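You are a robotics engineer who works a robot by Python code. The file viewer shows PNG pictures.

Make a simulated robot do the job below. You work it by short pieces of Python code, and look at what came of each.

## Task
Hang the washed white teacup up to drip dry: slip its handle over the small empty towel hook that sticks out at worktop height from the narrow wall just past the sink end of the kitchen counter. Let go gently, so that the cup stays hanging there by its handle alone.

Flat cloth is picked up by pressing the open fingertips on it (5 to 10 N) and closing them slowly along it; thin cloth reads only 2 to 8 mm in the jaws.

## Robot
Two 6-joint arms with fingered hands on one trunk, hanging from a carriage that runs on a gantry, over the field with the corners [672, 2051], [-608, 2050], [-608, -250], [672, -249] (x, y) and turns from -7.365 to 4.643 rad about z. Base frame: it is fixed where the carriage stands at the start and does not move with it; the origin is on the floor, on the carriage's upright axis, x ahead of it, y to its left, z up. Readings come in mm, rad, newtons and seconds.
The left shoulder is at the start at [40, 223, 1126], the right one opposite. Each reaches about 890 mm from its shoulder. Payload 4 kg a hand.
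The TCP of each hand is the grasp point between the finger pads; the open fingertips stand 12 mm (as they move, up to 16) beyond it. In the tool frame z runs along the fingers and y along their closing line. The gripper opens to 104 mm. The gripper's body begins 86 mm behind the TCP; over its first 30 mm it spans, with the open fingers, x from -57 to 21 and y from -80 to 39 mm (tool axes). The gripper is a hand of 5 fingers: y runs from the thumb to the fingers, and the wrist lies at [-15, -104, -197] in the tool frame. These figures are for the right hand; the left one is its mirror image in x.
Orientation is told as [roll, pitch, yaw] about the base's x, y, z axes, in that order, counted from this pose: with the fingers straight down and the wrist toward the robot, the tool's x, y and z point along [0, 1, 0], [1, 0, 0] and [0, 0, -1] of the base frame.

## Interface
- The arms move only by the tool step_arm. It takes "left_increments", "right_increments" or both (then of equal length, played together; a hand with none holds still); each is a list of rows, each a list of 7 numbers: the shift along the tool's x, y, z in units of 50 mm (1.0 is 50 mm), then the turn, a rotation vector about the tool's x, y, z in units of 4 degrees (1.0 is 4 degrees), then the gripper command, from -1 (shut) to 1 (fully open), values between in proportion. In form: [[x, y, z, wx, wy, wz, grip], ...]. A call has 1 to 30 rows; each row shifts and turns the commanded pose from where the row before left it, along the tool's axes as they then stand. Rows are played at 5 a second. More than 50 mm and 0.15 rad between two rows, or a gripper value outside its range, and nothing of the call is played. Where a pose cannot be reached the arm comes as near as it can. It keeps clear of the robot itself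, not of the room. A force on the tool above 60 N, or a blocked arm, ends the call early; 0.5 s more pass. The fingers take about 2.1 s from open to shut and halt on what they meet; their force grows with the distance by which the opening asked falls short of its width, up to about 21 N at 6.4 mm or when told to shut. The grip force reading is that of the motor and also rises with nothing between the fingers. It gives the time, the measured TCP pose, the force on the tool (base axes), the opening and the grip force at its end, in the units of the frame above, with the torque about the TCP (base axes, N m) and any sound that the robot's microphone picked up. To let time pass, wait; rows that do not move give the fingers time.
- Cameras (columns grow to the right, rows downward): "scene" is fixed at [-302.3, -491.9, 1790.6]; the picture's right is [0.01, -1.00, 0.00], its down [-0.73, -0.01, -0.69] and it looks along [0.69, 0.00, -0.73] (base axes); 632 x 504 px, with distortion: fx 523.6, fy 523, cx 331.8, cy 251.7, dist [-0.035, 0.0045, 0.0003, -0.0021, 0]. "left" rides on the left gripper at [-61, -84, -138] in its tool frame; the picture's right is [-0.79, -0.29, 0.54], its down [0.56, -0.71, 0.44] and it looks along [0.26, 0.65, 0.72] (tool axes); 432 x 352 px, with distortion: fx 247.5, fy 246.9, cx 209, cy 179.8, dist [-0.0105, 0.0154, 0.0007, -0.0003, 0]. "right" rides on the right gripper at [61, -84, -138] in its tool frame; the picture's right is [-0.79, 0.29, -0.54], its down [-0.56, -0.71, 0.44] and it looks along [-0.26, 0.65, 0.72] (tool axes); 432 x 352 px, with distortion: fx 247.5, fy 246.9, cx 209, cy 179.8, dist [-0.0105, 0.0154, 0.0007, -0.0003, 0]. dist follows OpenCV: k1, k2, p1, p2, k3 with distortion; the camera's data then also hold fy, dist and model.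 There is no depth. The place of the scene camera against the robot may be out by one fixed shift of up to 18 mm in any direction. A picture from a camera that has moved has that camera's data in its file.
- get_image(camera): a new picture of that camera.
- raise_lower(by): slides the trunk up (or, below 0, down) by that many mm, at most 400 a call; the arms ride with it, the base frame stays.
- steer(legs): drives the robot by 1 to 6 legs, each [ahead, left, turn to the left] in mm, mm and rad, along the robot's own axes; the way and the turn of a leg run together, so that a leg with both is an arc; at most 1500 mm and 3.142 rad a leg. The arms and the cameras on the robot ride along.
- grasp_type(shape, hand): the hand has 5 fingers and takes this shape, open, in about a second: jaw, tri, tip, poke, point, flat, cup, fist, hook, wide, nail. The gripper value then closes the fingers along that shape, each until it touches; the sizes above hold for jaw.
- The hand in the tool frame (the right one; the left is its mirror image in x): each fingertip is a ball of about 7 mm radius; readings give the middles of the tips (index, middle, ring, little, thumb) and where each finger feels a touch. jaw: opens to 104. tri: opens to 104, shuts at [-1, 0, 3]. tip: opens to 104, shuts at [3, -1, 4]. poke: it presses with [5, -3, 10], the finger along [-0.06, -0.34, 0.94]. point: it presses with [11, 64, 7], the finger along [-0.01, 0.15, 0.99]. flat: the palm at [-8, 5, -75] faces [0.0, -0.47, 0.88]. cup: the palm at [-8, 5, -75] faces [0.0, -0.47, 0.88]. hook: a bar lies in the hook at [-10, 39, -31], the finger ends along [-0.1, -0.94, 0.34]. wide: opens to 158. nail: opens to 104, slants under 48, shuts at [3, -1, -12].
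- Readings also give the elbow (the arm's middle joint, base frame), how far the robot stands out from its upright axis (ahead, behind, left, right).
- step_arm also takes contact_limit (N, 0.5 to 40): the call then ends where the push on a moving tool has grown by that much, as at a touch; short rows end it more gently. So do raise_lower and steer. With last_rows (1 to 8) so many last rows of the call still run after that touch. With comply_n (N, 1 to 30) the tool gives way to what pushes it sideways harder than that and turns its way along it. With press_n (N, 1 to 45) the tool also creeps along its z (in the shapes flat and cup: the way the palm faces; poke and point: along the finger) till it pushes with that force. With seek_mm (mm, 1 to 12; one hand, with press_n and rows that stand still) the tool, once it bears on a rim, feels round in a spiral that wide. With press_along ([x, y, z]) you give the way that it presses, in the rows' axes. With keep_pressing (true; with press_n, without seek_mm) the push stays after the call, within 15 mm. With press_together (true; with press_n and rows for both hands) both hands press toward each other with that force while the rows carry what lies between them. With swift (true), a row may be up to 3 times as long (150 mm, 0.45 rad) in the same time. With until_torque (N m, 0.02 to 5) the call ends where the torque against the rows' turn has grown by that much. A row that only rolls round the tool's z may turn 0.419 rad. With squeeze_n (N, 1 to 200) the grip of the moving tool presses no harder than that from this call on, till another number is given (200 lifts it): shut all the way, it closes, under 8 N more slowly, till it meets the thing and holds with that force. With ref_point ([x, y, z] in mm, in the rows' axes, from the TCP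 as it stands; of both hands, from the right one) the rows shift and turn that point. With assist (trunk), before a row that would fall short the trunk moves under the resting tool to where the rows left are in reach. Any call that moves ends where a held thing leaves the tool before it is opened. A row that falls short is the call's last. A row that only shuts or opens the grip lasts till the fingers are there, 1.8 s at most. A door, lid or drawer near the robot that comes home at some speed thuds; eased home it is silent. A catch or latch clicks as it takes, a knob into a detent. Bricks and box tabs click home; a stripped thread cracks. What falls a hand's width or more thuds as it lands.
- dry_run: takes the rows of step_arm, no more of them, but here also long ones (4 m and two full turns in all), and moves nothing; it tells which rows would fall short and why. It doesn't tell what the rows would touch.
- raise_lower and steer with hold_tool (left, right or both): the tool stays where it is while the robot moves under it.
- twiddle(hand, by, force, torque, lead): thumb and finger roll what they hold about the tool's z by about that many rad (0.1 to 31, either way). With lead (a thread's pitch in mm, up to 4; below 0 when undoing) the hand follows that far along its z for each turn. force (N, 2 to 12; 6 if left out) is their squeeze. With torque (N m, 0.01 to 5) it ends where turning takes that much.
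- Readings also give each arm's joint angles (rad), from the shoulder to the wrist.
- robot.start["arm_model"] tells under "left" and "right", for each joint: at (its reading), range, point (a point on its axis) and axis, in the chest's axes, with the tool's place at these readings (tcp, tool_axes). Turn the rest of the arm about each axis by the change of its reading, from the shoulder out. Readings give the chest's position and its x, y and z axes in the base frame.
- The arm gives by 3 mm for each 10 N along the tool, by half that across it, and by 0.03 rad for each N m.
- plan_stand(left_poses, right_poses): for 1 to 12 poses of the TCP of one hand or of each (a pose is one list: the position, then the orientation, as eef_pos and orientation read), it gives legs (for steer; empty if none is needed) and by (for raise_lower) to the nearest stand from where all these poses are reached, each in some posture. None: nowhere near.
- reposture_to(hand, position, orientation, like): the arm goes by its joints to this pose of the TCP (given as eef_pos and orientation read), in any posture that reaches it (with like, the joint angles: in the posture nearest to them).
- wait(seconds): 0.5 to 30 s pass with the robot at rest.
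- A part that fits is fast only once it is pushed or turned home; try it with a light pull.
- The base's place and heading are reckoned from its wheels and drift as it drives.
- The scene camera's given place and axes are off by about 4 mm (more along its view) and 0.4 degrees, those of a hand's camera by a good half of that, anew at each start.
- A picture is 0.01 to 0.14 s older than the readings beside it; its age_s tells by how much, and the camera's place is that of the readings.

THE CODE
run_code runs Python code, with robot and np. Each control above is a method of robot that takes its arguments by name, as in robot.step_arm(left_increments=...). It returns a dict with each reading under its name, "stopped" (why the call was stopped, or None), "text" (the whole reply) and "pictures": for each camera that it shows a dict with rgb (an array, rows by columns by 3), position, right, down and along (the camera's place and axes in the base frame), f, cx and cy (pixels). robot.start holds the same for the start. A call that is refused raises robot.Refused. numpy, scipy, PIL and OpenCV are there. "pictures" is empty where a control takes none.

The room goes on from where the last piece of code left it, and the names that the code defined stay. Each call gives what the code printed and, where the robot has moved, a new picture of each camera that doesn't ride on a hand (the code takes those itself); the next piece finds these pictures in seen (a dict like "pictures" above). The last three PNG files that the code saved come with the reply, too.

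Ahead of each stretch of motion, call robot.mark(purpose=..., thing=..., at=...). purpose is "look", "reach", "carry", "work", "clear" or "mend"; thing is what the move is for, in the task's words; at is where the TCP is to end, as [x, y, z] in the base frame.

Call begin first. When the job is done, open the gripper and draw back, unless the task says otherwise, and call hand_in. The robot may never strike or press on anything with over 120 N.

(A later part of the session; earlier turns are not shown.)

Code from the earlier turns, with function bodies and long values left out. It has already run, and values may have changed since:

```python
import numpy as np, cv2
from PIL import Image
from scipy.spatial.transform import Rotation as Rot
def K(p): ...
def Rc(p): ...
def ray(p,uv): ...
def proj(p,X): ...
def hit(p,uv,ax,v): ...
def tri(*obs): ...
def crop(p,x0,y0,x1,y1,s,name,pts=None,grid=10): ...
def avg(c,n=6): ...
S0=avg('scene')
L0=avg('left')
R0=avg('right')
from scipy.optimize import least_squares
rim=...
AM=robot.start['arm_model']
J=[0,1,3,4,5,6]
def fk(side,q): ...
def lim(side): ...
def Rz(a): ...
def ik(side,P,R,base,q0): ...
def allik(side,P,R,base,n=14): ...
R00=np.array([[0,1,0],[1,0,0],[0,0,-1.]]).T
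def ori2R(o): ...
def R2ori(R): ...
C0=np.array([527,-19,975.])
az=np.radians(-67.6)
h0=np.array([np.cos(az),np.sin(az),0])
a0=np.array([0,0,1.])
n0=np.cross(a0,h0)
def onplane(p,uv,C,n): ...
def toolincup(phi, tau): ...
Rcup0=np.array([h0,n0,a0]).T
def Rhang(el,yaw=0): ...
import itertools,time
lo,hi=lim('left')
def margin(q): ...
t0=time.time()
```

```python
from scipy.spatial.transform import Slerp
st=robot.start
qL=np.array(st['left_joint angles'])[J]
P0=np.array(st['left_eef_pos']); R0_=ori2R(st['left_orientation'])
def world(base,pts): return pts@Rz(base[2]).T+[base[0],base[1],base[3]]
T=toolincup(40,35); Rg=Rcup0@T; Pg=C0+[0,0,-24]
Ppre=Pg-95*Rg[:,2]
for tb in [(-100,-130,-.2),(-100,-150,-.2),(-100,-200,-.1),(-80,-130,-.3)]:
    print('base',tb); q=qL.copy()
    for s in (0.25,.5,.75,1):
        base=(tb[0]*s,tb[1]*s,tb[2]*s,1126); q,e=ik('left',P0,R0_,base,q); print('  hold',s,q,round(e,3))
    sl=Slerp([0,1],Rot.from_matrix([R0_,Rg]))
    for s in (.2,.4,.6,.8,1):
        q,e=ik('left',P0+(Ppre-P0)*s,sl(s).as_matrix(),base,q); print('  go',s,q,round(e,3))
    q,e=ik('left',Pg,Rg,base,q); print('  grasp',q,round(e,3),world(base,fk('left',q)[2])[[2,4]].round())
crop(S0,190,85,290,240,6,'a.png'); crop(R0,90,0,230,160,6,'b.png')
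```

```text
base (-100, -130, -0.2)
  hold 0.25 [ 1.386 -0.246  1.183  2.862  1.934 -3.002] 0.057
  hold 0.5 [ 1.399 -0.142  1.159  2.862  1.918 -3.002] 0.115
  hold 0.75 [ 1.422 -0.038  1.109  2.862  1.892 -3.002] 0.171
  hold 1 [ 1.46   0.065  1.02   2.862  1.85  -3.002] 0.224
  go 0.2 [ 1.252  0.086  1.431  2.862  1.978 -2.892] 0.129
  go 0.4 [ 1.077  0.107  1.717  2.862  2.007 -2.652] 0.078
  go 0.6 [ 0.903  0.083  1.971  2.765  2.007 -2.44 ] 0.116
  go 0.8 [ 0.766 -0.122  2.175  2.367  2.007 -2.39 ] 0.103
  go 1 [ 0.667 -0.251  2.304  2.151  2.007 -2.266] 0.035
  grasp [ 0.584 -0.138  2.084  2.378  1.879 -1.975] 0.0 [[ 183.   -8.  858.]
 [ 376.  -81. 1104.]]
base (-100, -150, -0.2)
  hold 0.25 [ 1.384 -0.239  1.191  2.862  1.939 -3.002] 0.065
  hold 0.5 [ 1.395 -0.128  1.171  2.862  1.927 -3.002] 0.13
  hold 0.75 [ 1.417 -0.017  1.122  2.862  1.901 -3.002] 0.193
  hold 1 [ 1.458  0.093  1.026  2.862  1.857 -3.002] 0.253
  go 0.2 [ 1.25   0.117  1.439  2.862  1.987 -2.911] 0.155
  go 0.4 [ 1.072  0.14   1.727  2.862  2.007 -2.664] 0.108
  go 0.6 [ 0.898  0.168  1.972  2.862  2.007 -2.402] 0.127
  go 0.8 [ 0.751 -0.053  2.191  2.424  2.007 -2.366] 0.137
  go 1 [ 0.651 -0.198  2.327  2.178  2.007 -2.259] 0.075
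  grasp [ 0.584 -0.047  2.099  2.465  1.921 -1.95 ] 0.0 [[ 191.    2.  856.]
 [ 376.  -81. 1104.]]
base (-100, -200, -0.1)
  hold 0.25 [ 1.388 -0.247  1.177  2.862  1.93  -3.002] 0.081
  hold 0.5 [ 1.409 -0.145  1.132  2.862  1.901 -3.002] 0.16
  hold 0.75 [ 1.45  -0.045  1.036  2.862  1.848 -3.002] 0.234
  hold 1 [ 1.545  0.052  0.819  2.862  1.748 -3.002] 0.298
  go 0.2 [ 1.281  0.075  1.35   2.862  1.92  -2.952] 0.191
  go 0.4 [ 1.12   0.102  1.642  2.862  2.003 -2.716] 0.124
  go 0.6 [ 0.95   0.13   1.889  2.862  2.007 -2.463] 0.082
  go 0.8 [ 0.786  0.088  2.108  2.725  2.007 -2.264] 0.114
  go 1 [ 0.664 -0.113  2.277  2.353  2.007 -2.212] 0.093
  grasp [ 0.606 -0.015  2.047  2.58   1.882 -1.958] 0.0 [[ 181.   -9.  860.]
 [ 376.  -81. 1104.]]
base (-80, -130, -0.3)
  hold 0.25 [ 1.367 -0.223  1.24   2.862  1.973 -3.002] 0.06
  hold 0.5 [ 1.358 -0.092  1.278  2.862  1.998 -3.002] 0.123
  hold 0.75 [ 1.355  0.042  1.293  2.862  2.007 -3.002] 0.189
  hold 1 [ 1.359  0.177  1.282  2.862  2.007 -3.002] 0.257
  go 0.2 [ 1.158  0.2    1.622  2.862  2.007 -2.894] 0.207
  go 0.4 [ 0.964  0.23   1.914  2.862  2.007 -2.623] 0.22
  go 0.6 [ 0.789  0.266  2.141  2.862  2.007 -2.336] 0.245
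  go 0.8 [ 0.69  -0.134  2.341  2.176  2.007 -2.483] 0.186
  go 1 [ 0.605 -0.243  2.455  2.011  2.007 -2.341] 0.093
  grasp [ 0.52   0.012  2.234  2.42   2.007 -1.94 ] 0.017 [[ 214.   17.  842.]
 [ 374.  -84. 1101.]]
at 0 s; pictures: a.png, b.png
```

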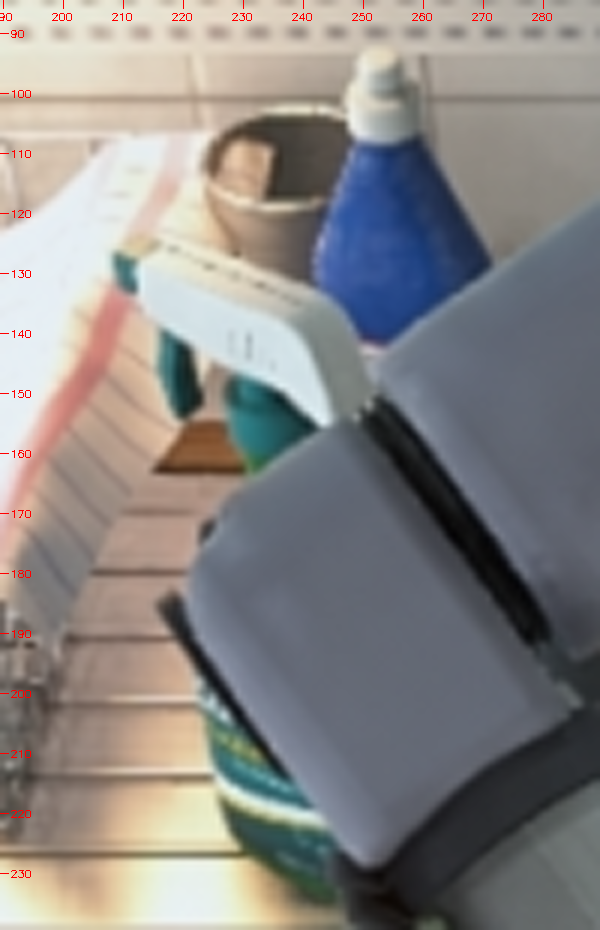

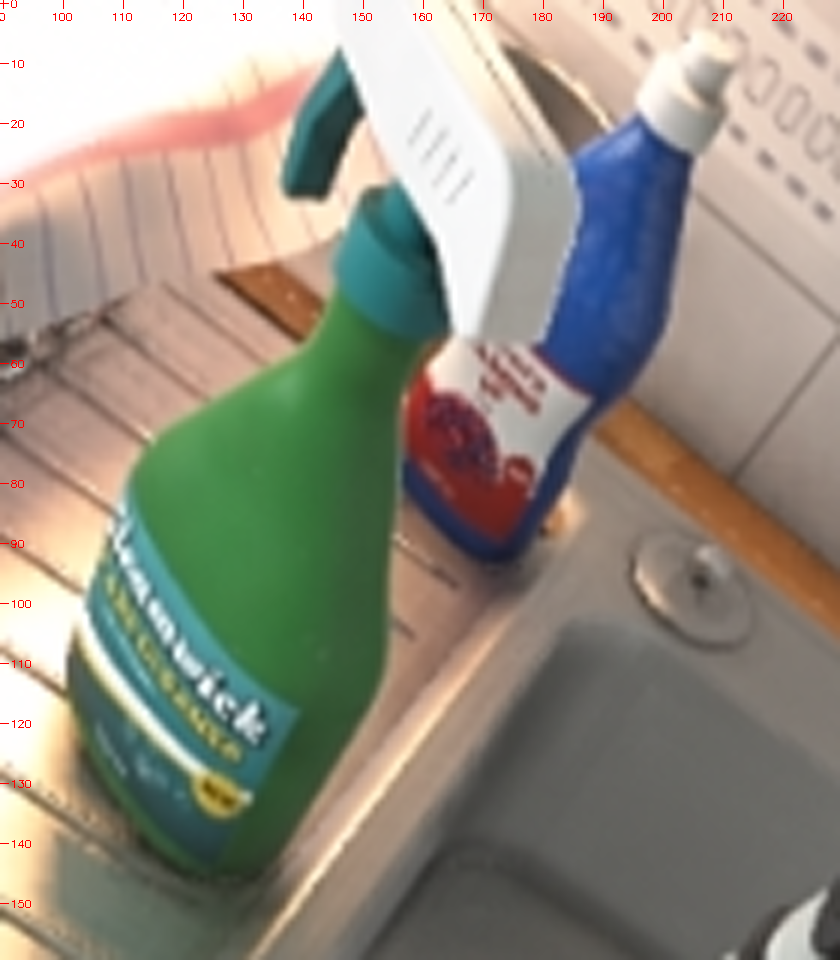

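```python
print('spray head',tri((S0,(231,142)),(R0,(163,26))))
q=qL.copy()
for dz in (50,100,150,200):
    q,e=ik('left',P0,R0_,(0,0,0,1126+dz),q); print('raise hold',dz,q,round(e,3))
qr=q.copy()
sl=Slerp([0,1],Rot.from_matrix([R0_,Rg]))
print('go at start base, raised')
for s in (.1,.2,.3,.4,.5,.6,.8,1):
    q,e=ik('left',P0+(Ppre-P0)*s,sl(s).as_matrix(),(0,0,0,1326),q); print('  go',s,q,round(e,3))
q=qL.copy()
print('go at start base, not raised')
for s in (.1,.2,.3,.4,.5):
    q,e=ik('left',P0+(Ppre-P0)*s,sl(s).as_matrix(),(0,0,0,1126),q); print('  go',s,q,round(e,3))
res=[]
for base in itertools.product([-250,-200,-150,-100,-50],[-150,-100,-50,0,50],[-.5,-.35,-.2,0,.15],[1326]):
    q,e=ik('left',Pg,Rg,base,np.array([.5,0,1.9,2.6,1.7,-2]))
    if e<2e-3:
        q2,e2=ik('left',Ppre,Rg,base,q)
        if e2<2e-3: res.append((min(margin(q),margin(q2)),base,q,q2,(Rz(base[2])@np.array([647,-21,0])+[base[0],base[1],0]).round()))
res.sort(key=lambda r:-r[0])
for r in res[:25]: print('  ',round(r[0],2),*r[1:])
print(robot.plan_stand(left_poses=[[*Ppre,*R2ori(Rg)],[*Pg,*R2ori(Rg)]])['text'])
```

```text
spray head (array([ 651.289, -269.685, 1129.049]), [3.4, 3.4])
raise hold 50 [ 1.248 -0.369  1.274  2.823  1.905 -3.002] 0.032
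raise hold 100 [ 1.125 -0.383  1.333  2.793  1.849 -3.002] 0.056
raise hold 150 [ 1.01  -0.395  1.37   2.767  1.776 -3.002] 0.072
raise hold 200 [ 0.904 -0.401  1.385  2.748  1.687 -3.002] 0.079
go at start base, raised
  go 0.1 [ 0.791 -0.401  1.548  2.754  1.687 -2.997] 0.076
  go 0.2 [ 0.708 -0.401  1.653  2.753  1.687 -2.907] 0.133
  go 0.3 [ 0.625 -0.401  1.751  2.755  1.68  -2.816] 0.19
  go 0.4 [ 0.541 -0.401  1.842  2.758  1.668 -2.723] 0.245
  go 0.5 [ 0.458 -0.401  1.925  2.762  1.651 -2.628] 0.299
  go 0.6 [ 0.373 -0.401  2.001  2.768  1.629 -2.529] 0.352
  go 0.8 [ 0.203 -0.401  2.132  2.783  1.572 -2.321] 0.453
  go 1 [ 0.034 -0.401  2.234  2.8    1.506 -2.097] 0.546
go at start base, not raised
  go 0.1 [ 1.27  -0.401  1.385  2.737  1.989 -2.95 ] 0.0
  go 0.2 [ 1.193 -0.401  1.509  2.723  2.007 -2.869] 0.075
  go 0.3 [ 1.108 -0.401  1.637  2.716  2.007 -2.792] 0.155
  go 0.4 [ 1.021 -0.401  1.763  2.712  2.007 -2.715] 0.231
  go 0.5 [ 0.935 -0.401  1.883  2.711  2.007 -2.636] 0.304
   0.36 (-250, -50, -0.35, 1326) [ 0.69   0.023  1.18   2.474  1.343 -1.353] [ 0.581  0.027  1.623  2.498  1.61  -1.555] [ 351. -292.    0.]
   0.34 (-250, -100, -0.2, 1326) [ 0.744 -0.056  1.073  2.459  1.236 -1.41 ] [ 0.616 -0.057  1.548  2.502  1.506 -1.631] [ 380. -249.    0.]
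   0.33 (-200, -50, -0.35, 1326) [ 0.532 -0.013  1.449  2.451  1.436 -1.416] [ 0.456 -0.027  1.834  2.441  1.672 -1.616] [ 401. -292.    0.]
   0.33 (-250, 50, -0.5, 1326) [ 0.74   0.016  1.1    2.4    1.417 -1.222] [ 0.618 -0.006  1.568  2.385  1.676 -1.453] [ 308. -279.    0.]
   0.3 (-250, 0, -0.35, 1326) [ 0.769 -0.069  1.038  2.375  1.325 -1.278] [ 0.63  -0.097  1.531  2.375  1.579 -1.528] [ 351. -242.    0.]
   0.3 (-100, -150, -0.2, 1326) [ 0.249 -0.029  1.863  2.529  1.458 -1.611] [ 0.214 -0.014  2.192  2.542  1.703 -1.773] [ 530. -299.    0.]
   0.3 (-200, -100, -0.2, 1326) [ 0.568 -0.088  1.375  2.449  1.332 -1.494] [ 0.481 -0.101  1.773  2.461  1.569 -1.699] [ 430. -249.    0.]
   0.29 (-150, -50, -0.35, 1326) [ 0.391 -0.065  1.668  2.405  1.492 -1.472] [ 0.332 -0.107  2.022  2.36   1.696 -1.686] [ 451. -292.    0.]
   0.29 (-250, 0, -0.5, 1326) [ 0.649  0.111  1.25   2.499  1.443 -1.285] [ 0.555  0.121  1.673  2.509  1.713 -1.472] [ 308. -329.    0.]
   0.28 (-200, 50, -0.5, 1326) [ 0.583 -0.036  1.372  2.358  1.511 -1.291] [ 0.497 -0.086  1.772  2.297  1.724 -1.522] [ 358. -279.    0.]
   0.28 (-150, -150, -0.2, 1326) [ 0.386  0.004  1.666  2.556  1.413 -1.57 ] [ 0.338  0.031  2.012  2.587  1.667 -1.724] [ 480. -299.    0.]
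   0.26 (-200, -100, -0.35, 1326) [ 0.48   0.107  1.526  2.574  1.451 -1.437] [ 0.419  0.143  1.89   2.606  1.718 -1.586] [ 401. -342.    0.]
   0.25 (-200, -150, -0.2, 1326) [ 0.531  0.027  1.438  2.569  1.341 -1.526] [ 0.46   0.059  1.815  2.617  1.606 -1.682] [ 430. -299.    0.]
   0.23 (-150, -100, -0.2, 1326) [ 0.415 -0.132  1.612  2.418  1.388 -1.561] [ 0.349 -0.167  1.973  2.403  1.597 -1.771] [ 480. -249.    0.]
   0.23 (-150, -100, -0.35, 1326) [ 0.345  0.076  1.737  2.545  1.522 -1.471] [ 0.303  0.1    2.077  2.554  1.776 -1.629] [ 451. -342.    0.]
   0.23 (-200, 0, -0.35, 1326) [ 0.595 -0.119  1.337  2.34   1.416 -1.366] [ 0.497 -0.172  1.748  2.299  1.621 -1.605] [ 401. -242.    0.]
   0.23 (-250, -150, -0.2, 1326) [ 0.696  0.041  1.156  2.566  1.238 -1.468] [ 0.588  0.075  1.595  2.634  1.522 -1.642] [ 380. -299.    0.]
   0.23 (-200, 0, -0.5, 1326) [ 0.506  0.071  1.497  2.467  1.538 -1.332] [ 0.44   0.061  1.872  2.439  1.779 -1.527] [ 358. -329.    0.]
   0.23 (-250, -50, -0.2, 1326) [ 0.816 -0.145  0.938  2.359  1.224 -1.322] [ 0.651 -0.176  1.471  2.381  1.482 -1.596] [ 380. -199.    0.]
   0.22 (-250, -100, -0.35, 1326) [ 0.629  0.126  1.273  2.583  1.353 -1.398] [ 0.538  0.167  1.683  2.638  1.634 -1.553] [ 351. -342.    0.]
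   0.22 (-100, 0, -0.5, 1326) [ 0.253 -0.071  1.879  2.326  1.62  -1.431] [ 0.203 -0.178  2.211  2.202  1.76  -1.684] [ 458. -329.    0.]
   0.21 (-250, -150, 0, 1326) [ 0.881 -0.177  0.801  2.41   1.071 -1.416] [ 0.687 -0.19   1.387  2.485  1.361 -1.707] [ 397. -171.    0.]
   0.21 (-100, -100, -0.35, 1326) [ 0.216  0.028  1.923  2.498  1.564 -1.509] [ 0.183  0.026  2.25   2.475  1.799 -1.69 ] [ 501. -342.    0.]
   0.2 (-250, -50, -0.5, 1326) [ 0.576  0.22   1.354  2.611  1.459 -1.316] [ 0.497  0.27   1.745  2.658  1.744 -1.453] [ 308. -379.    0.]
   0.2 (-150, 0, -0.5, 1326) [ 0.378  0.013  1.701  2.408  1.598 -1.379] [ 0.326 -0.033  2.051  2.336  1.803 -1.597] [ 408. -329.    0.]
legs: [[-150.0, -150.0, 0.0]]
by: 0.0
at 0 s; pictures: scene
```

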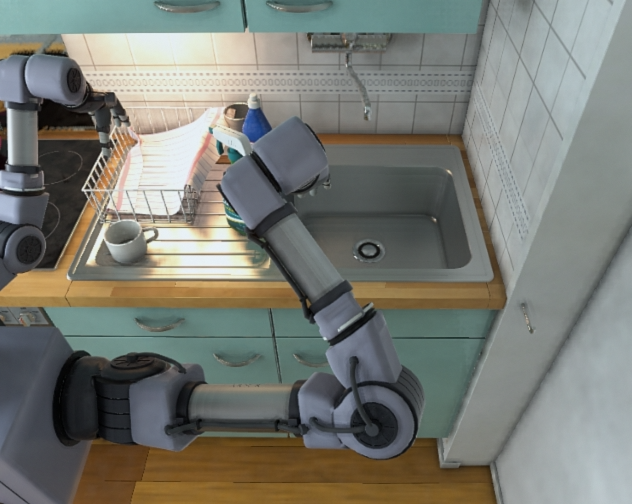

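```python
def path(side,base,q,poses,n=6,verbose=False):
    worst=9; we=0; el=[]
    for (Pa,Ra),(Pb,Rb) in zip(poses[:-1],poses[1:]):
        s_=Slerp([0,1],Rot.from_matrix([Ra,Rb]))
        for s in np.linspace(0,1,n+1)[1:]:
            q,e=ik(side,Pa+(Pb-Pa)*s,s_(s).as_matrix(),base,q); worst=min(worst,margin(q)); we=max(we,e)
            if verbose: print('   ',round(s,2),q,round(e,3),world(base,fk(side,q)[2])[[2,4]].round().tolist())
    return q,worst,we
for base in itertools.product([-280,-230,-180],[-245,-190,-140],[0,-.15],[1126]):
    Pr=Rz(base[2])@(P0-[-2,0,0])+[base[0],base[1],0]; Rr=Rz(base[2])@R0_
    q1,m1,e1=path('left',base,qL,[(Pr,Rr),(Ppre,Rg)])
    q2,m2,e2=path('left',base,q1,[(Ppre,Rg),(Pg,Rg)],2)
    print(base,Pr.round(),round(m1,2),round(e1,3),q1,round(m2,2),round(e2,3),q2)
```

```text
(-280, -245, 0, 1126) [ 367. -266. 1136.] 0.04 0.0 [ 1.071  0.032  1.349  2.72   1.65  -1.896] 0.16 0.0 [ 1.1   -0.005  1.004  2.677  1.37  -1.748]
(-280, -245, -0.15, 1126) [ 357. -362. 1136.] 0.03 0.0 [ 0.995  0.254  1.509  2.83   1.766 -1.862] 0.06 0.0 [ 0.987  0.192  1.229  2.775  1.499 -1.753]
(-280, -190, 0, 1126) [ 367. -211. 1136.] 0.06 0.0 [ 1.078 -0.092  1.333  2.602  1.656 -1.867] 0.27 0.0 [ 1.124 -0.106  0.958  2.581  1.379 -1.686]
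(-280, -190, -0.15, 1126) [ 357. -307. 1136.] 0.07 0.0 [ 1.007  0.113  1.506  2.689  1.777 -1.859] 0.18 0.0 [ 1.007  0.076  1.206  2.663  1.512 -1.717]
(-280, -140, 0, 1126) [ 367. -161. 1136.] 0.07 0.0 [ 1.095 -0.199  1.287  2.503  1.648 -1.825] 0.2 0.0 [ 1.167 -0.193  0.867  2.501  1.372 -1.609]
(-280, -140, -0.15, 1126) [ 357. -257. 1136.] 0.08 0.0 [ 1.024 -0.012  1.474  2.568  1.768 -1.843] 0.29 0.0 [ 1.037 -0.026  1.15   2.566  1.509 -1.671]
(-230, -245, 0, 1126) [ 417. -266. 1136.] 0.06 0.0 [ 0.958  0.038  1.615  2.718  1.791 -1.956] 0.16 0.0 [ 0.934 -0.005  1.35   2.686  1.531 -1.829]
(-230, -245, -0.15, 1126) [ 407. -362. 1136.] 0.0 0.0 [ 0.899  0.288  1.742  2.858  1.909 -1.878] 0.03 0.0 [ 0.852  0.214  1.511  2.802  1.647 -1.784]
(-230, -190, 0, 1126) [ 417. -211. 1136.] 0.07 0.0 [ 0.958 -0.114  1.609  2.566  1.783 -1.959] 0.27 0.0 [ 0.944 -0.128  1.325  2.565  1.532 -1.796]
(-230, -190, -0.15, 1126) [ 407. -307. 1136.] 0.05 0.0 [ 0.909  0.115  1.748  2.675  1.911 -1.915] 0.19 0.0 [ 0.868  0.073  1.499  2.662  1.653 -1.779]
(-230, -140, 0, 1126) [ 417. -161. 1136.] 0.07 0.0 [ 0.963 -0.246  1.574  2.436  1.758 -1.942] 0.16 0.0 [ 0.964 -0.234  1.269  2.463  1.522 -1.749]
(-230, -140, -0.15, 1126) [ 407. -257. 1136.] 0.06 0.0 [ 0.918 -0.04   1.725  2.518  1.886 -1.931] 0.24 0.0 [ 0.889 -0.05   1.458  2.541  1.642 -1.759]
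(-180, -245, 0, 1126) [ 467. -266. 1136.] 0.04 0.0 [ 0.866  0.046  1.844  2.71   1.919 -2.011] 0.16 0.0 [ 0.805 -0.007  1.617  2.683  1.656 -1.891]
(-180, -245, -0.15, 1126) [ 457. -362. 1136.] 0.0 0.039 [ 0.805  0.316  1.955  2.862  2.007 -1.885] 0.01 0.0 [ 0.741  0.239  1.747  2.823  1.776 -1.8  ]
(-180, -190, 0, 1126) [ 467. -211. 1136.] 0.05 0.0 [ 0.857 -0.146  1.845  2.511  1.886 -2.054] 0.24 0.0 [ 0.807 -0.158  1.601  2.532  1.64  -1.889]
(-180, -190, -0.15, 1126) [ 457. -307. 1136.] 0.0 0.024 [ 0.814  0.103  1.97   2.634  2.007 -1.975] 0.1 0.0 [ 0.753  0.066  1.742  2.647  1.771 -1.833]
(-180, -140, 0, 1126) [ 467. -161. 1136.] 0.06 0.0 [ 0.85  -0.314  1.816  2.346  1.829 -2.065] 0.1 0.0 [ 0.814 -0.287  1.558  2.404  1.612 -1.865]
(-180, -140, -0.15, 1126) [ 457. -257. 1136.] 0.03 0.0 [ 0.828 -0.085  1.947  2.44   1.979 -2.032] 0.15 0.0 [ 0.766 -0.085  1.71   2.495  1.742 -1.842]
at 0 s; pictures: none, as the robot has not moved
```

```python
robot.mark(purpose='reach',thing='white teacup',at=[527,-19,951])
r=robot.steer(legs=[[-218,-190,0]])
print(r['text'])
L1=avg('left'); S1=avg('scene'); R1=avg('right')
crop(L1,0,0,432,352,2,'a.png',grid=40); crop(R1,0,0,432,352,2,'b.png',grid=40)
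```

```text
time: 2.2
left_eef_pos: [429.5, -207.3, 1136.2]
left_orientation: [0.004, -0.003, 0.007]
left_ft_force: [-0.3, -0.4, 0.3]
left_ft_torque: [0.0, -0.01, 0.02]
left_finger_gap: 103.7
left_gripper_force: 0.0
left_shape: jaw
left_fingertips: [[-10.7, 57.8, 3.7], [9.9, 60.1, 4.3], [30.8, 59.3, -0.1], [54.9, 54.6, -17.9], [0.0, -59.3, 2.3]]
left_joint angles: [1.381, -0.351, 0.0, 1.189, 2.861, 1.939, -3.005]
left_elbow: [147.5, -82.1, 1095.7]
right_eef_pos: [105.0, -618.2, 1209.8]
right_orientation: [0.001, 0.0, 0.004]
right_ft_force: [-0.5, -0.1, -0.9]
right_ft_torque: [0.0, 0.03, -0.02]
right_finger_gap: 103.7
right_gripper_force: 0.1
right_shape: jaw
right_fingertips: [[11.0, 57.5, 2.5], [-9.4, 59.0, 2.9], [-31.7, 59.4, -0.6], [-55.2, 54.7, -17.8], [0.3, -59.3, 2.1]]
right_joint angles: [0.89, 1.847, 0.0, 2.232, 1.937, -1.599, 0.632]
right_elbow: [-227.2, -744.4, 1207.9]
trunk travel left (down, up): [-539.0, 261.0]
robot x, y, heading: [-218.7, -188.6, 0.0]
stands out: [722.0, 94.0, 294.0, 632.0]
chest position: [-216.2, -189.2, 1127.3]
chest axes: [[1.0, 0.0037, -0.0001], [-0.0037, 1.0, -0.0001], [0.0001, 0.0001, 1.0]]
at 2 s; pictures: scene, a.png, b.png
```

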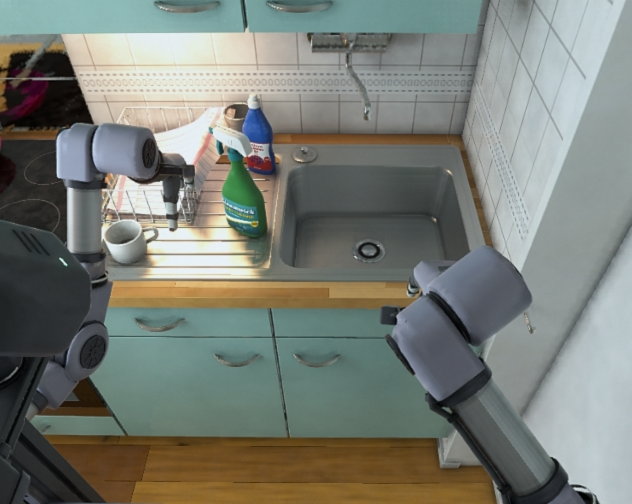

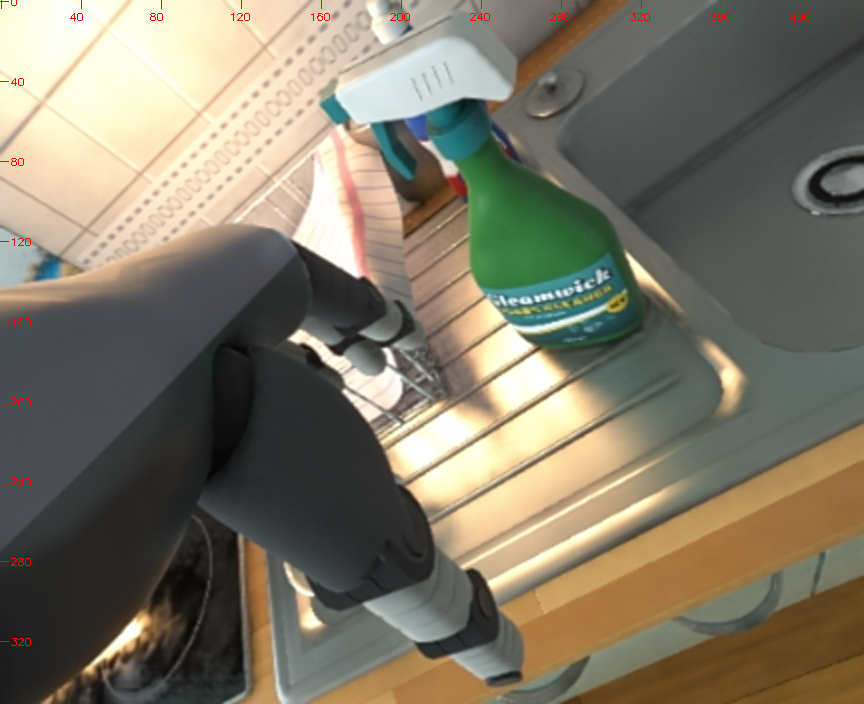

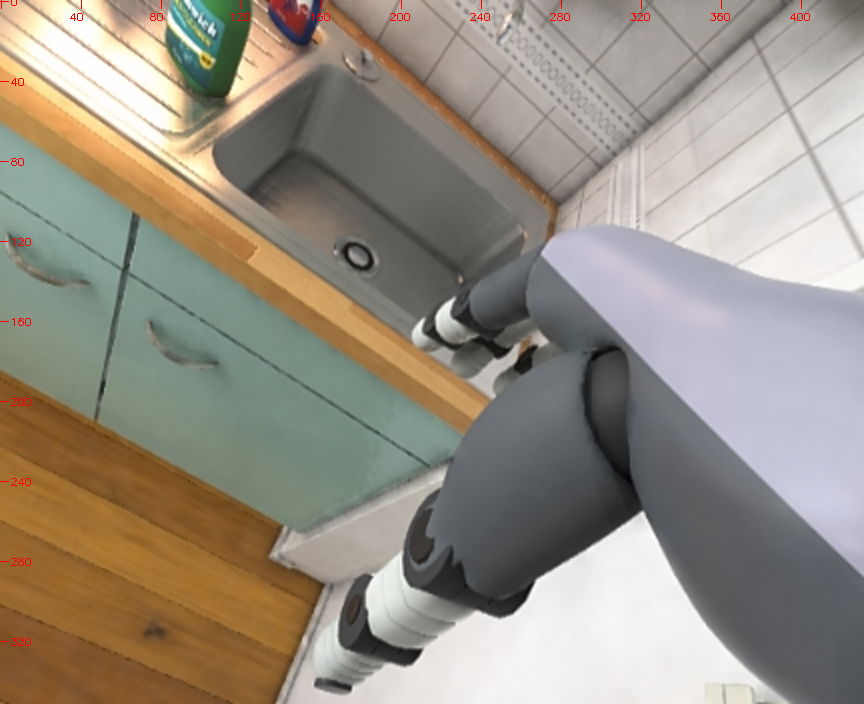

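```python
def pose(r,side='left'): return np.array(r[side+'_eef_pos'],float),ori2R(r[side+'_orientation'])
def rows_from(poses,grips):
    rows=[]
    if np.isscalar(grips): grips=[grips]*(len(poses)-1)
    for (Pa,Ra),(Pb,Rb),g in zip(poses[:-1],poses[1:],grips):
        d=Ra.T@(Pb-Pa)/50; w=np.degrees(Rot.from_matrix(Ra.T@Rb).as_rotvec())/4
        rows.append([*map(float,d),*map(float,w),float(g)])
    return rows
def lin(A,B,ss):
    s_=Slerp([0,1],Rot.from_matrix([A[1],B[1]]))
    return [(A[0]+(B[0]-A[0])*s,s_(s).as_matrix()) for s in ss]
def seg(A,B,mm=35,rad=.12):
    n=int(np.ceil(max(np.linalg.norm(B[0]-A[0])/mm,Rot.from_matrix(A[1].T@B[1]).magnitude()/rad,1e-6)))
    return lin(A,B,np.linspace(0,1,n+1))
Pa,Ra=pose(r)
camT=dict(pos=Ra.T@(L1['position']-Pa),R=Rc(L1)@Ra); print(camT)
def camat(P,R):
    p=dict(L1); p['position']=P+R@camT['pos']; M=camT['R']@R.T; p['right'],p['down'],p['along']=M; return p
th=np.linspace(0,2*np.pi,40)
def cuppts(C,Rcup):
    rimp=np.c_[41*np.cos(th),41*np.sin(th),0*th]; hd=np.array([[41,0,-8],[52,0,-8.5],[63,0,-10],[68.7,0,-19],[67.5,0,-32],[58.7,0,-41.5],[42,0,-47]])
    return C+np.r_[rimp,hd]@Rcup.T
A=(Pa,Ra); B=(Pg-95*Rg[:,2],Rg)
im=L1['rgb'].copy()
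for (P,R),col in zip(lin(A,B,[.4,.6,.8,1])+[(Pg,Rg)],[(255,0,0),(0,255,0),(0,0,255),(255,0,255),(255,255,0)]):
    for u,v in proj(camat(P,R),cuppts(C0,Rcup0)): cv2.circle(im,(int(u),int(v)),1,col,-1)
Image.fromarray(cv2.resize(im,None,fx=2,fy=2)).save('a.png')
print(robot.dry_run(left_increments=rows_from(seg(A,B)+seg(B,(Pg,Rg))[1:],1))['text'])
print('switch',hit(R1,(365,345),1,-1035))
```

```text
{'pos': array([ -60.657,  -83.614, -139.095]), 'R': array([[-0.789, -0.29 ,  0.542],
       [ 0.559, -0.706,  0.435],
       [ 0.256,  0.646,  0.719]])}
every row is in reach
left fingertips at the last pose, as now bent (base frame): [[555.0, 33.0, 955.0], [540.0, 39.0, 943.0], [521.0, 45.0, 934.0], [491.0, 50.0, 935.0], [511.0, -76.0, 950.0]]
switch [  175.95  -1035.     1064.144]
at 2 s; pictures: scene, a.png
```

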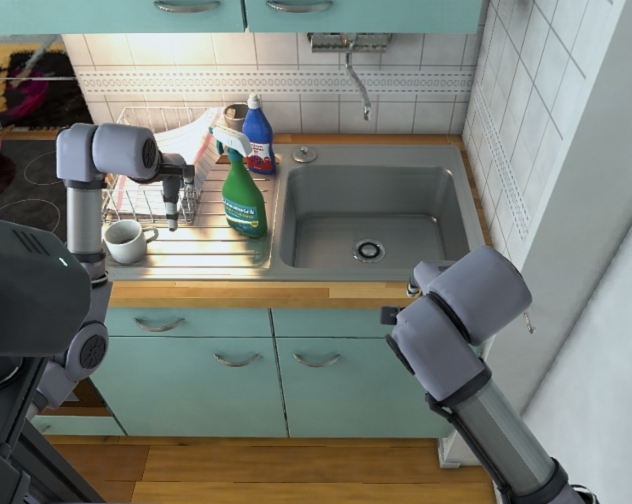

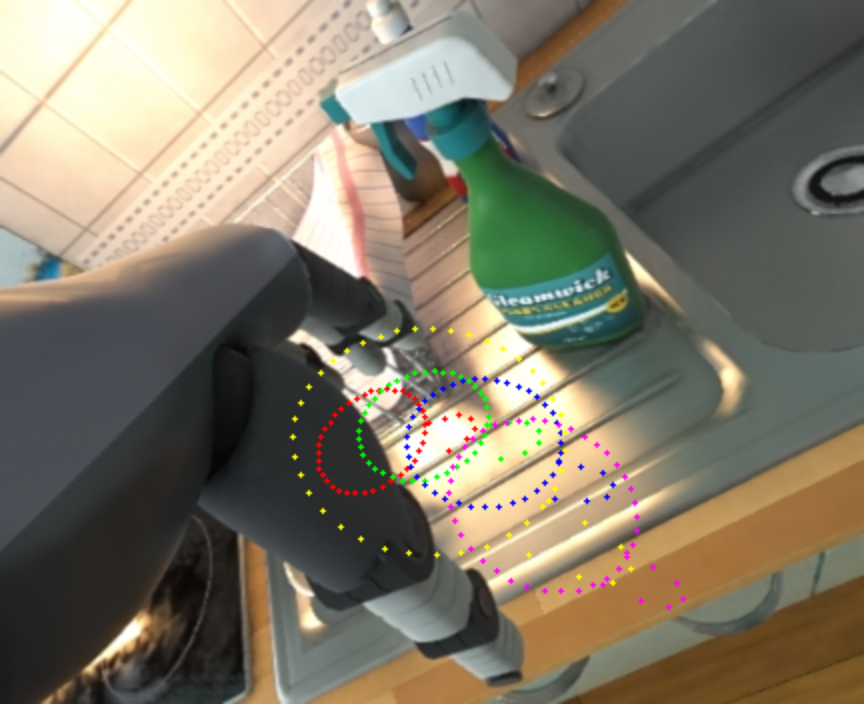

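```python
robot.mark(purpose='reach',thing='white teacup',at=[527,-19,951])
M=lin(A,B,[.68])[0]
r=robot.step_arm(left_increments=rows_from(seg(A,M),1)); print(r['stopped'],pose(r)[0],M[0])
L2=avg('left')
r=robot.step_arm(left_increments=rows_from(seg(pose(r),B),1)); print(r['text'])
L3=avg('left'); S3=avg('scene')
crop(L2,160,140,320,290,6,'a.png',pts=proj(L2,cuppts(C0,Rcup0))); crop(L3,200,180,380,340,6,'b.png',pts=proj(L3,cuppts(C0,Rcup0)))
```

```text
None [ 461.8  -70.1 1064.5] [ 460.481  -68.052 1063.181]
time: 5.3
left_eef_pos: [474.4, -0.6, 1028.4]
left_orientation: [-0.612, -0.002, 1.266]
left_ft_force: [0.7, -0.4, -0.3]
left_ft_torque: [0.03, 0.02, -0.01]
left_finger_gap: 103.7
left_gripper_force: 0.0
left_shape: jaw
left_fingertips: [[-10.7, 57.8, 3.7], [9.9, 60.1, 4.3], [30.8, 59.3, -0.1], [54.9, 54.6, -17.9], [0.0, -59.3, 2.3]]
left_joint angles: [0.925, -0.129, 0.0, 1.679, 2.543, 1.808, -1.986]
left_elbow: [115.4, -8.8, 945.6]
right_eef_pos: [104.7, -618.5, 1209.8]
right_orientation: [0.001, 0.0, 0.004]
right_ft_force: [0.4, 0.6, -0.2]
right_ft_torque: [0.01, -0.01, 0.04]
right_finger_gap: 103.7
right_gripper_force: 0.1
right_shape: jaw
right_fingertips: [[11.0, 57.5, 2.5], [-9.4, 59.0, 2.9], [-31.7, 59.4, -0.6], [-55.2, 54.7, -17.8], [0.3, -59.3, 2.1]]
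right_joint angles: [0.892, 1.847, 0.0, 2.232, 1.937, -1.6, 0.632]
right_elbow: [-227.9, -745.1, 1207.0]
left joints allow a turn about the tool's z of: [0.524, -0.349]
trunk travel left (down, up): [-539.0, 261.0]
robot x, y, heading: [-219.0, -189.0, 0.0]
stands out: [730.0, 94.0, 285.0, 632.0]
chest position: [-216.5, -189.5, 1127.3]
chest axes: [[1.0, 0.0037, 0.0], [-0.0037, 1.0, 0.0], [0.0, 0.0, 1.0]]
at 5 s; pictures: scene, a.png, b.png
```

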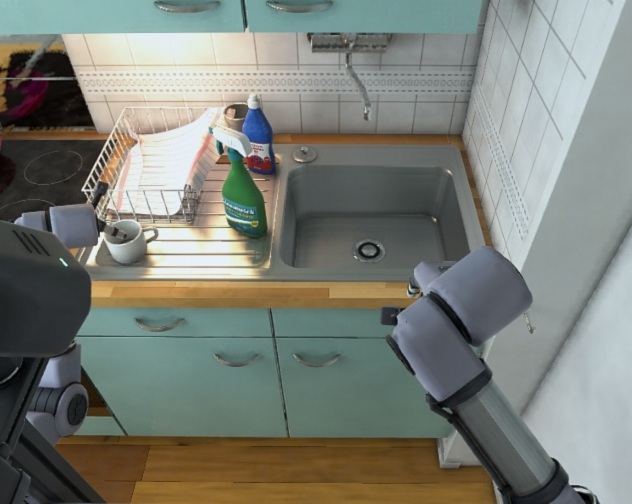

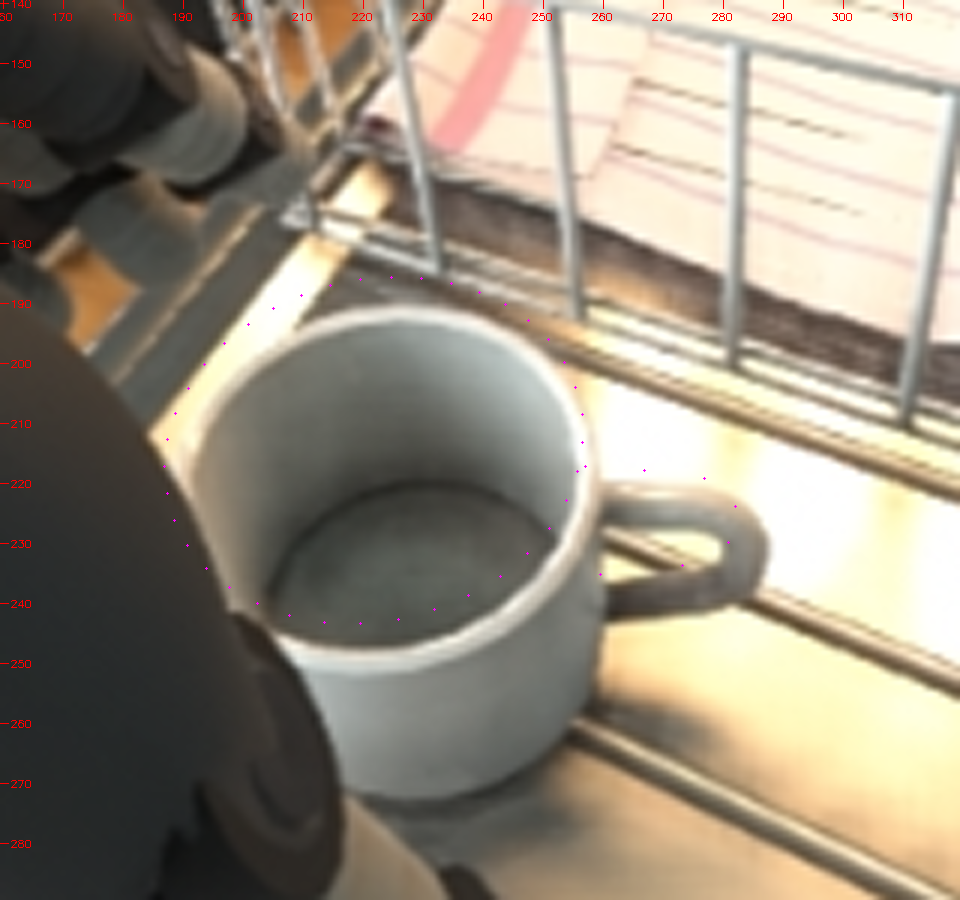

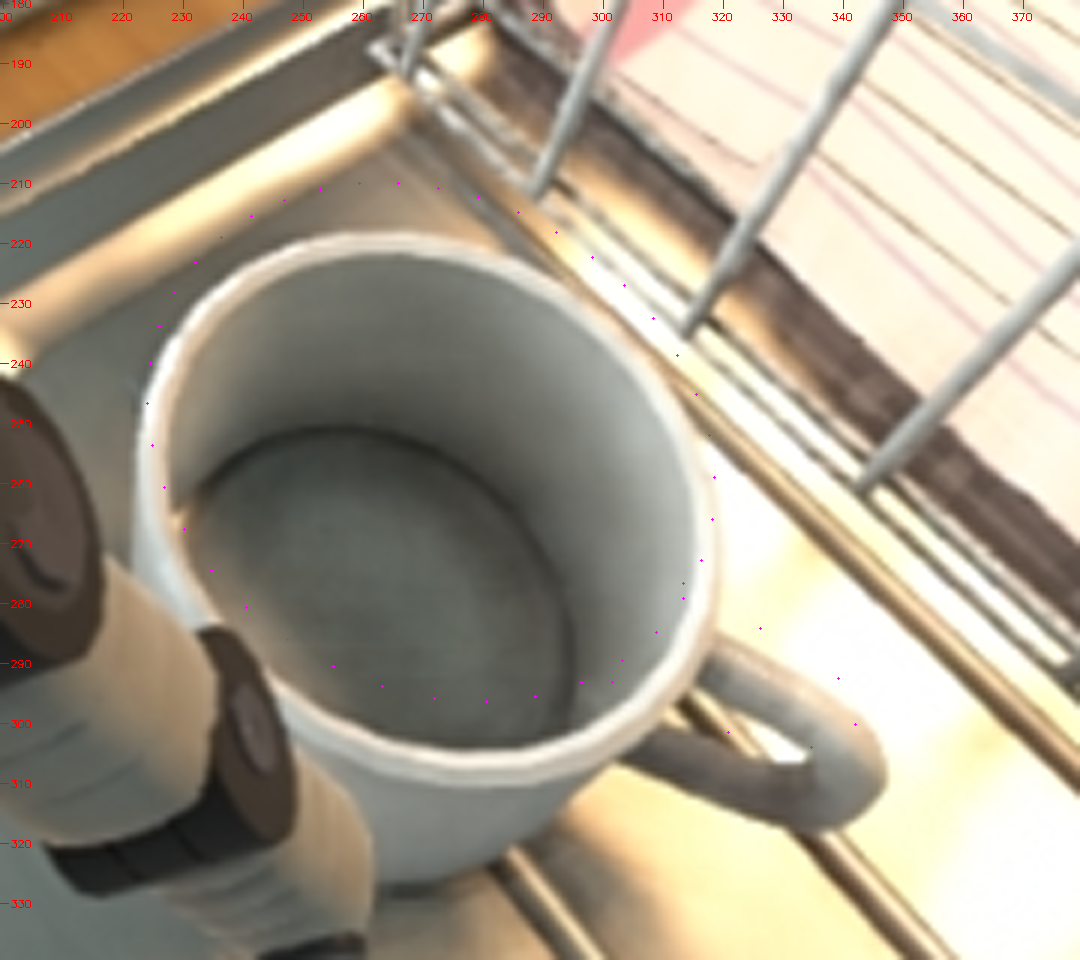

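```python
def un(pts,x0,y0,s): return [(x0+x/s-.5,y0+y/s-.5) for x,y in pts]
rim3=un([(152,460),(165,370),(200,310),(265,265),(380,242),(495,264),(595,320),(668,405),(702,500),(706,580),(688,655),(630,722),(555,757),(470,765),(380,750),(305,715)],200,180,6)
rim2=un([(190,470),(215,405),(280,350),(350,320),(410,313),(480,328),(545,375),(580,440),(582,500),(560,565),(505,620),(440,652),(370,660),(300,650)],160,140,6)
def f(q):
    P=np.array([hit(L3,uv,2,q[2]) for uv in rim3]+[hit(L2,uv,2,q[2]) for uv in rim2])
    return np.hypot(P[:,0]-q[0],P[:,1]-q[1])-q[3]
s=least_squares(f,[527,-19,975,40]); print(s.x,s.fun.std()); C1=s.x[:3]
h2=un([(605,502),(660,503),(715,510),(745,545),(733,582),(680,596),(610,603)],160,140,6)
h3=un([(710,660),(770,690),(830,730),(853,775),(820,800),(760,790),(690,770),(640,750)],200,180,6)
hS=[(142,229.5),(147,228.5),(152,227.8),(155,230),(155.5,234),(153.5,238),(147,241.5)]
import matplotlib; matplotlib.use('Agg'); import matplotlib.pyplot as plt
fig,ax=plt.subplots(1,4,figsize=(16,4.5))
for a_,azd in zip(ax,(-66,-69,-72,-75)):
    h=np.array([np.cos(np.radians(azd)),np.sin(np.radians(azd)),0]); n=np.cross(a0,h)
    for p,pts,C in ((L2,h2,C1),(L3,h3,C1),(S0,hS,C1+np.array([0,0,0]))):
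        if p is S0:
            P=np.array([hit(S0,uv,2,C1[2]) for uv in rim]); rr=least_squares(lambda q:np.hypot(P[:,0]-q[0],P[:,1]-q[1])-q[2],[*P[:,:2].mean(0),40]); C=np.array([*rr.x[:2],C1[2]])
        X=np.array([onplane(p,uv,C,n)-C for uv in pts]); a_.plot(X@h,X[:,2],'.-')
    a_.set_title(azd); a_.axis('equal'); a_.grid()
print('scene-cam centre at that z',C,rr.x[2])
plt.savefig('a.png',dpi=70)
```

```text
[519.197 -26.332 976.814  38.831] 0.5020350239040077
Traceback (most recent call last):
  File "code13", line 12, in <module>
    import matplotlib; matplotlib.use('Agg'); import matplotlib.pyplot as plt
    ^^^^^^^^^^^^^^^^^
ModuleNotFoundError: No module named 'matplotlib'
at 5 s; pictures: none, as the robot has not moved
```

```python
P=np.array([hit(S0,uv,2,C1[2]) for uv in rim]); rr=least_squares(lambda q:np.hypot(P[:,0]-q[0],P[:,1]-q[1])-q[2],[*P[:,:2].mean(0),40]); CS=np.array([*rr.x[:2],C1[2]])
print(CS,rr.x)
ims=[]
for azd in (-63,-66,-69,-72):
    h=np.array([np.cos(np.radians(azd)),np.sin(np.radians(azd)),0]); n=np.cross(a0,h)
    im=np.full((420,330,3),255,np.uint8)
    for g in range(30,90,10): cv2.line(im,((g-30)*6,0),((g-30)*6,420),(200,200,200)); cv2.putText(im,str(g),((g-30)*6,415),0,.4,(0,0,0))
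    for g in range(0,70,10): cv2.line(im,(0,g*6),(330,g*6),(200,200,200)); cv2.putText(im,str(-g),(0,g*6+10),0,.4,(0,0,0))
    for p,pts,C,col in ((L2,h2,C1,(255,0,0)),(L3,h3,C1,(0,160,0)),(S0,hS,CS,(0,0,255))):
        X=np.array([onplane(p,uv,C,n)-C for uv in pts])
        cv2.polylines(im,[np.c_[(X@h-30)*6,-X[:,2]*6].astype(np.int32)],False,col,2)
    cv2.putText(im,str(azd),(250,30),0,.7,(0,0,0)); ims.append(im)
Image.fromarray(np.hstack(ims)).save('a.png')
# outer radius, bottom
out3=un([(137,460),(150,370),(190,300),(260,255),(380,231),(500,253),(600,310),(680,400),(715,500),(719,580)],200,180,6)
print([round(float(np.hypot(*(hit(L3,uv,2,C1[2]-1)-C1)[:2])),1) for uv in out3])
bot=un([(190,500),(240,450),(330,428),(430,448),(520,520),(570,610),(572,700)],200,180,6)
for z in (910,915,920,925): print(z,[round(float(np.hypot(*(hit(L3,uv,2,z)-C1)[:2])),1) for uv in bot])
b2=un([(360,795),(420,802),(490,790),(550,755),(590,700),(603,620)],160,140,6)
for z in (905,910,915,920,925): print(z,[round(float(np.hypot(*(hit(L2,uv,2,z)-C1)[:2])),1) for uv in b2])
print('rack foot',tri((L2,un([(575,315)],160,140,6)[0]),(L3,un([(688,335)],200,180,6)[0]),(S0,(137,222))))
print('rack foot',tri((L2,un([(575,315)],160,140,6)[0]),(L3,un([(688,335)],200,180,6)[0])))
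```

```text
[525.415 -20.49  976.814] [525.415 -20.49   41.022]
[40.7, 41.5, 42.3, 41.7, 41.3, 41.6, 41.8, 41.8, 40.8, 40.7]
910 [37.1, 39.4, 40.3, 41.3, 40.6, 40.0, 37.6]
915 [36.0, 37.5, 37.8, 38.5, 38.1, 38.0, 36.4]
920 [34.9, 35.7, 35.3, 35.7, 35.6, 36.1, 35.4]
925 [34.0, 34.0, 32.8, 32.9, 33.1, 34.3, 34.4]
905 [34.4, 33.0, 33.3, 34.6, 36.4, 39.3]
910 [36.1, 35.1, 35.4, 36.4, 37.3, 38.9]
915 [37.8, 37.2, 37.6, 38.2, 38.4, 38.7]
920 [39.5, 39.4, 39.8, 40.1, 39.6, 38.8]
925 [41.3, 41.5, 42.0, 42.0, 41.0, 39.0]
rack foot (array([594.915, -25.826, 940.935]), [1.5, 0.7, 1.1])
rack foot (array([601.073, -23.691, 932.435]), [0.5, 0.5])
at 5 s; pictures: a.png
```

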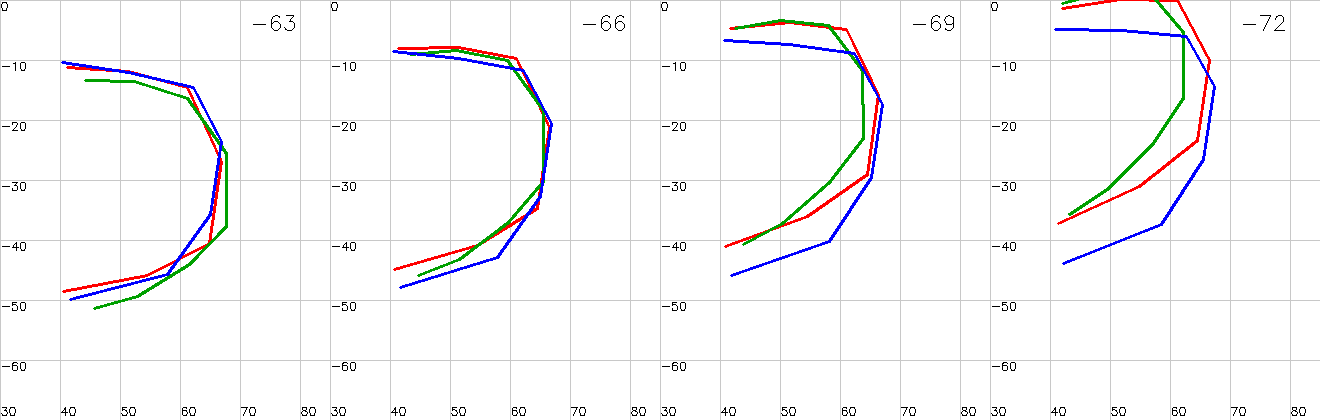

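```python
az=np.radians(-65); h1=np.array([np.cos(az),np.sin(az),0]); n1=np.cross(a0,h1); Rcup1=np.array([h1,n1,a0]).T
T=toolincup(40,35); Rg=Rcup1@T
x0=np.cross(a0,Rg[:,1]); Pg=C1+[0,0,-26]-4*x0
A=pose(r); W=(Pg-58*Rg[:,2],Rg); G=(Pg,Rg)
ps=lin(A,W,[0,.5,1])+lin(W,G,[.4,.75,1])
robot.mark(purpose='reach',thing='white teacup',at=list(map(float,Pg)))
r=robot.step_arm(left_increments=rows_from(ps,1)); print(r['stopped'],pose(r)[0],Pg,r['left_ft_force'])
L4=avg('left'); r4=r
hand=np.array([[42,0,-9.5],[51,0,-9.5],[61,0,-11.5],[66.5,0,-21],[65.5,0,-34],[56,0,-42],[42,0,-47]])
def cuppts(C,Rcup): return C+np.r_[np.c_[38.8*np.cos(th),38.8*np.sin(th),0*th],hand]@Rcup.T
crop(L4,130,140,350,330,5,'a.png',pts=proj(L4,cuppts(C1,Rcup1)))
```

```text
None [522.8 -26.3 949. ] [523.061 -27.367 950.814] [-0.3, -0.3, 0.3]
at 7 s; pictures: scene, a.png
```

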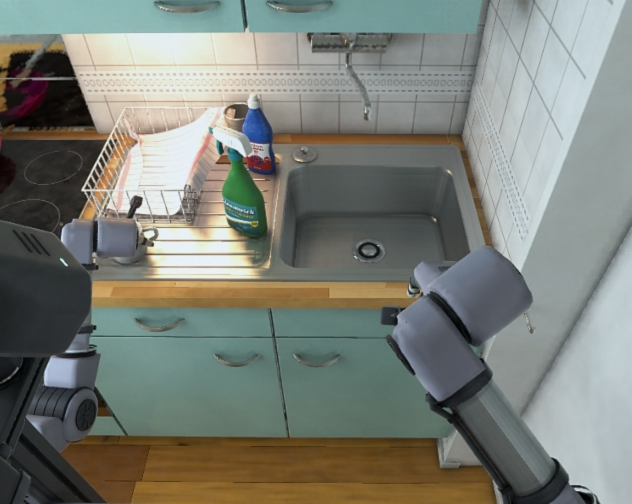

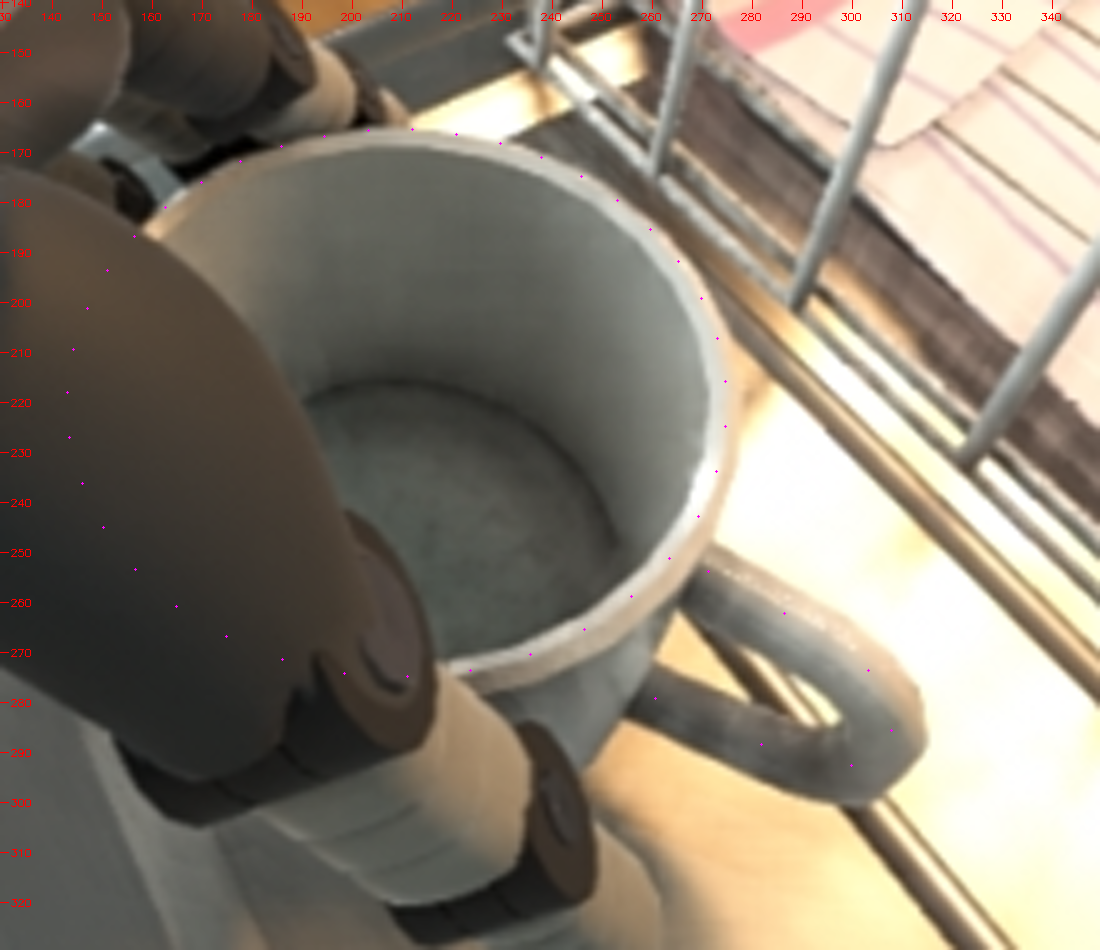

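```python
GR=0.3
r=robot.step_arm(left_increments=[[0,0,0,0,0,0,GR]]*3); print(r['text'])
L5=avg('left'); r5=r
crop(L5,130,140,350,330,5,'a.png',pts=proj(L5,cuppts(C1,Rcup1)))
```

```text
time: 8.1
left_eef_pos: [522.9, -26.4, 949.2]
left_orientation: [-0.612, -0.001, 1.31]
left_ft_force: [1.0, 0.7, 0.2]
left_mean force: [0.24, -0.3, 0.25]
left_ft_torque: [-0.04, 0.07, 0.01]
left_finger_gap: 82.0
left_gripper_force: 21.1
left_shape: jaw
left_fingertips: [[-9.9, 51.2, 5.1], [10.2, 45.4, 3.8], [30.2, 47.4, -0.2], [53.5, 45.4, -13.8], [0.2, -41.2, 4.1]]
left_touch: [[-11.0, 42.4, -19.1], [9.2, 38.7, 4.5], -, -, [0.2, -38.8, -8.0]]
left_joint angles: [0.902, -0.178, 0.0, 1.403, 2.485, 1.58, -1.789]
left_elbow: [106.1, -27.9, 940.2]
right_eef_pos: [104.7, -618.6, 1209.8]
right_orientation: [0.001, 0.0, 0.004]
right_ft_force: [-0.6, 0.1, 0.3]
right_mean force: [0.24, 0.13, 0.1]
right_ft_torque: [0.0, -0.01, -0.02]
right_finger_gap: 103.7
right_gripper_force: 0.0
right_shape: jaw
right_fingertips: [[11.0, 57.5, 2.5], [-9.4, 59.0, 2.9], [-31.7, 59.4, -0.6], [-55.2, 54.7, -17.8], [0.3, -59.3, 2.1]]
right_joint angles: [0.89, 1.847, 0.0, 2.232, 1.937, -1.6, 0.632]
right_elbow: [-227.9, -745.1, 1207.0]
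left joints allow a turn about the tool's z of: [0.698, -1.047]
trunk travel left (down, up): [-539.0, 261.0]
robot x, y, heading: [-219.0, -189.0, 0.0]
stands out: [775.0, 94.0, 287.0, 632.0]
chest position: [-216.4, -189.5, 1127.3]
chest axes: [[1.0, 0.0037, 0.0001], [-0.0037, 1.0, 0.0], [-0.0001, 0.0, 1.0]]
at 8 s; pictures: scene, a.png
```

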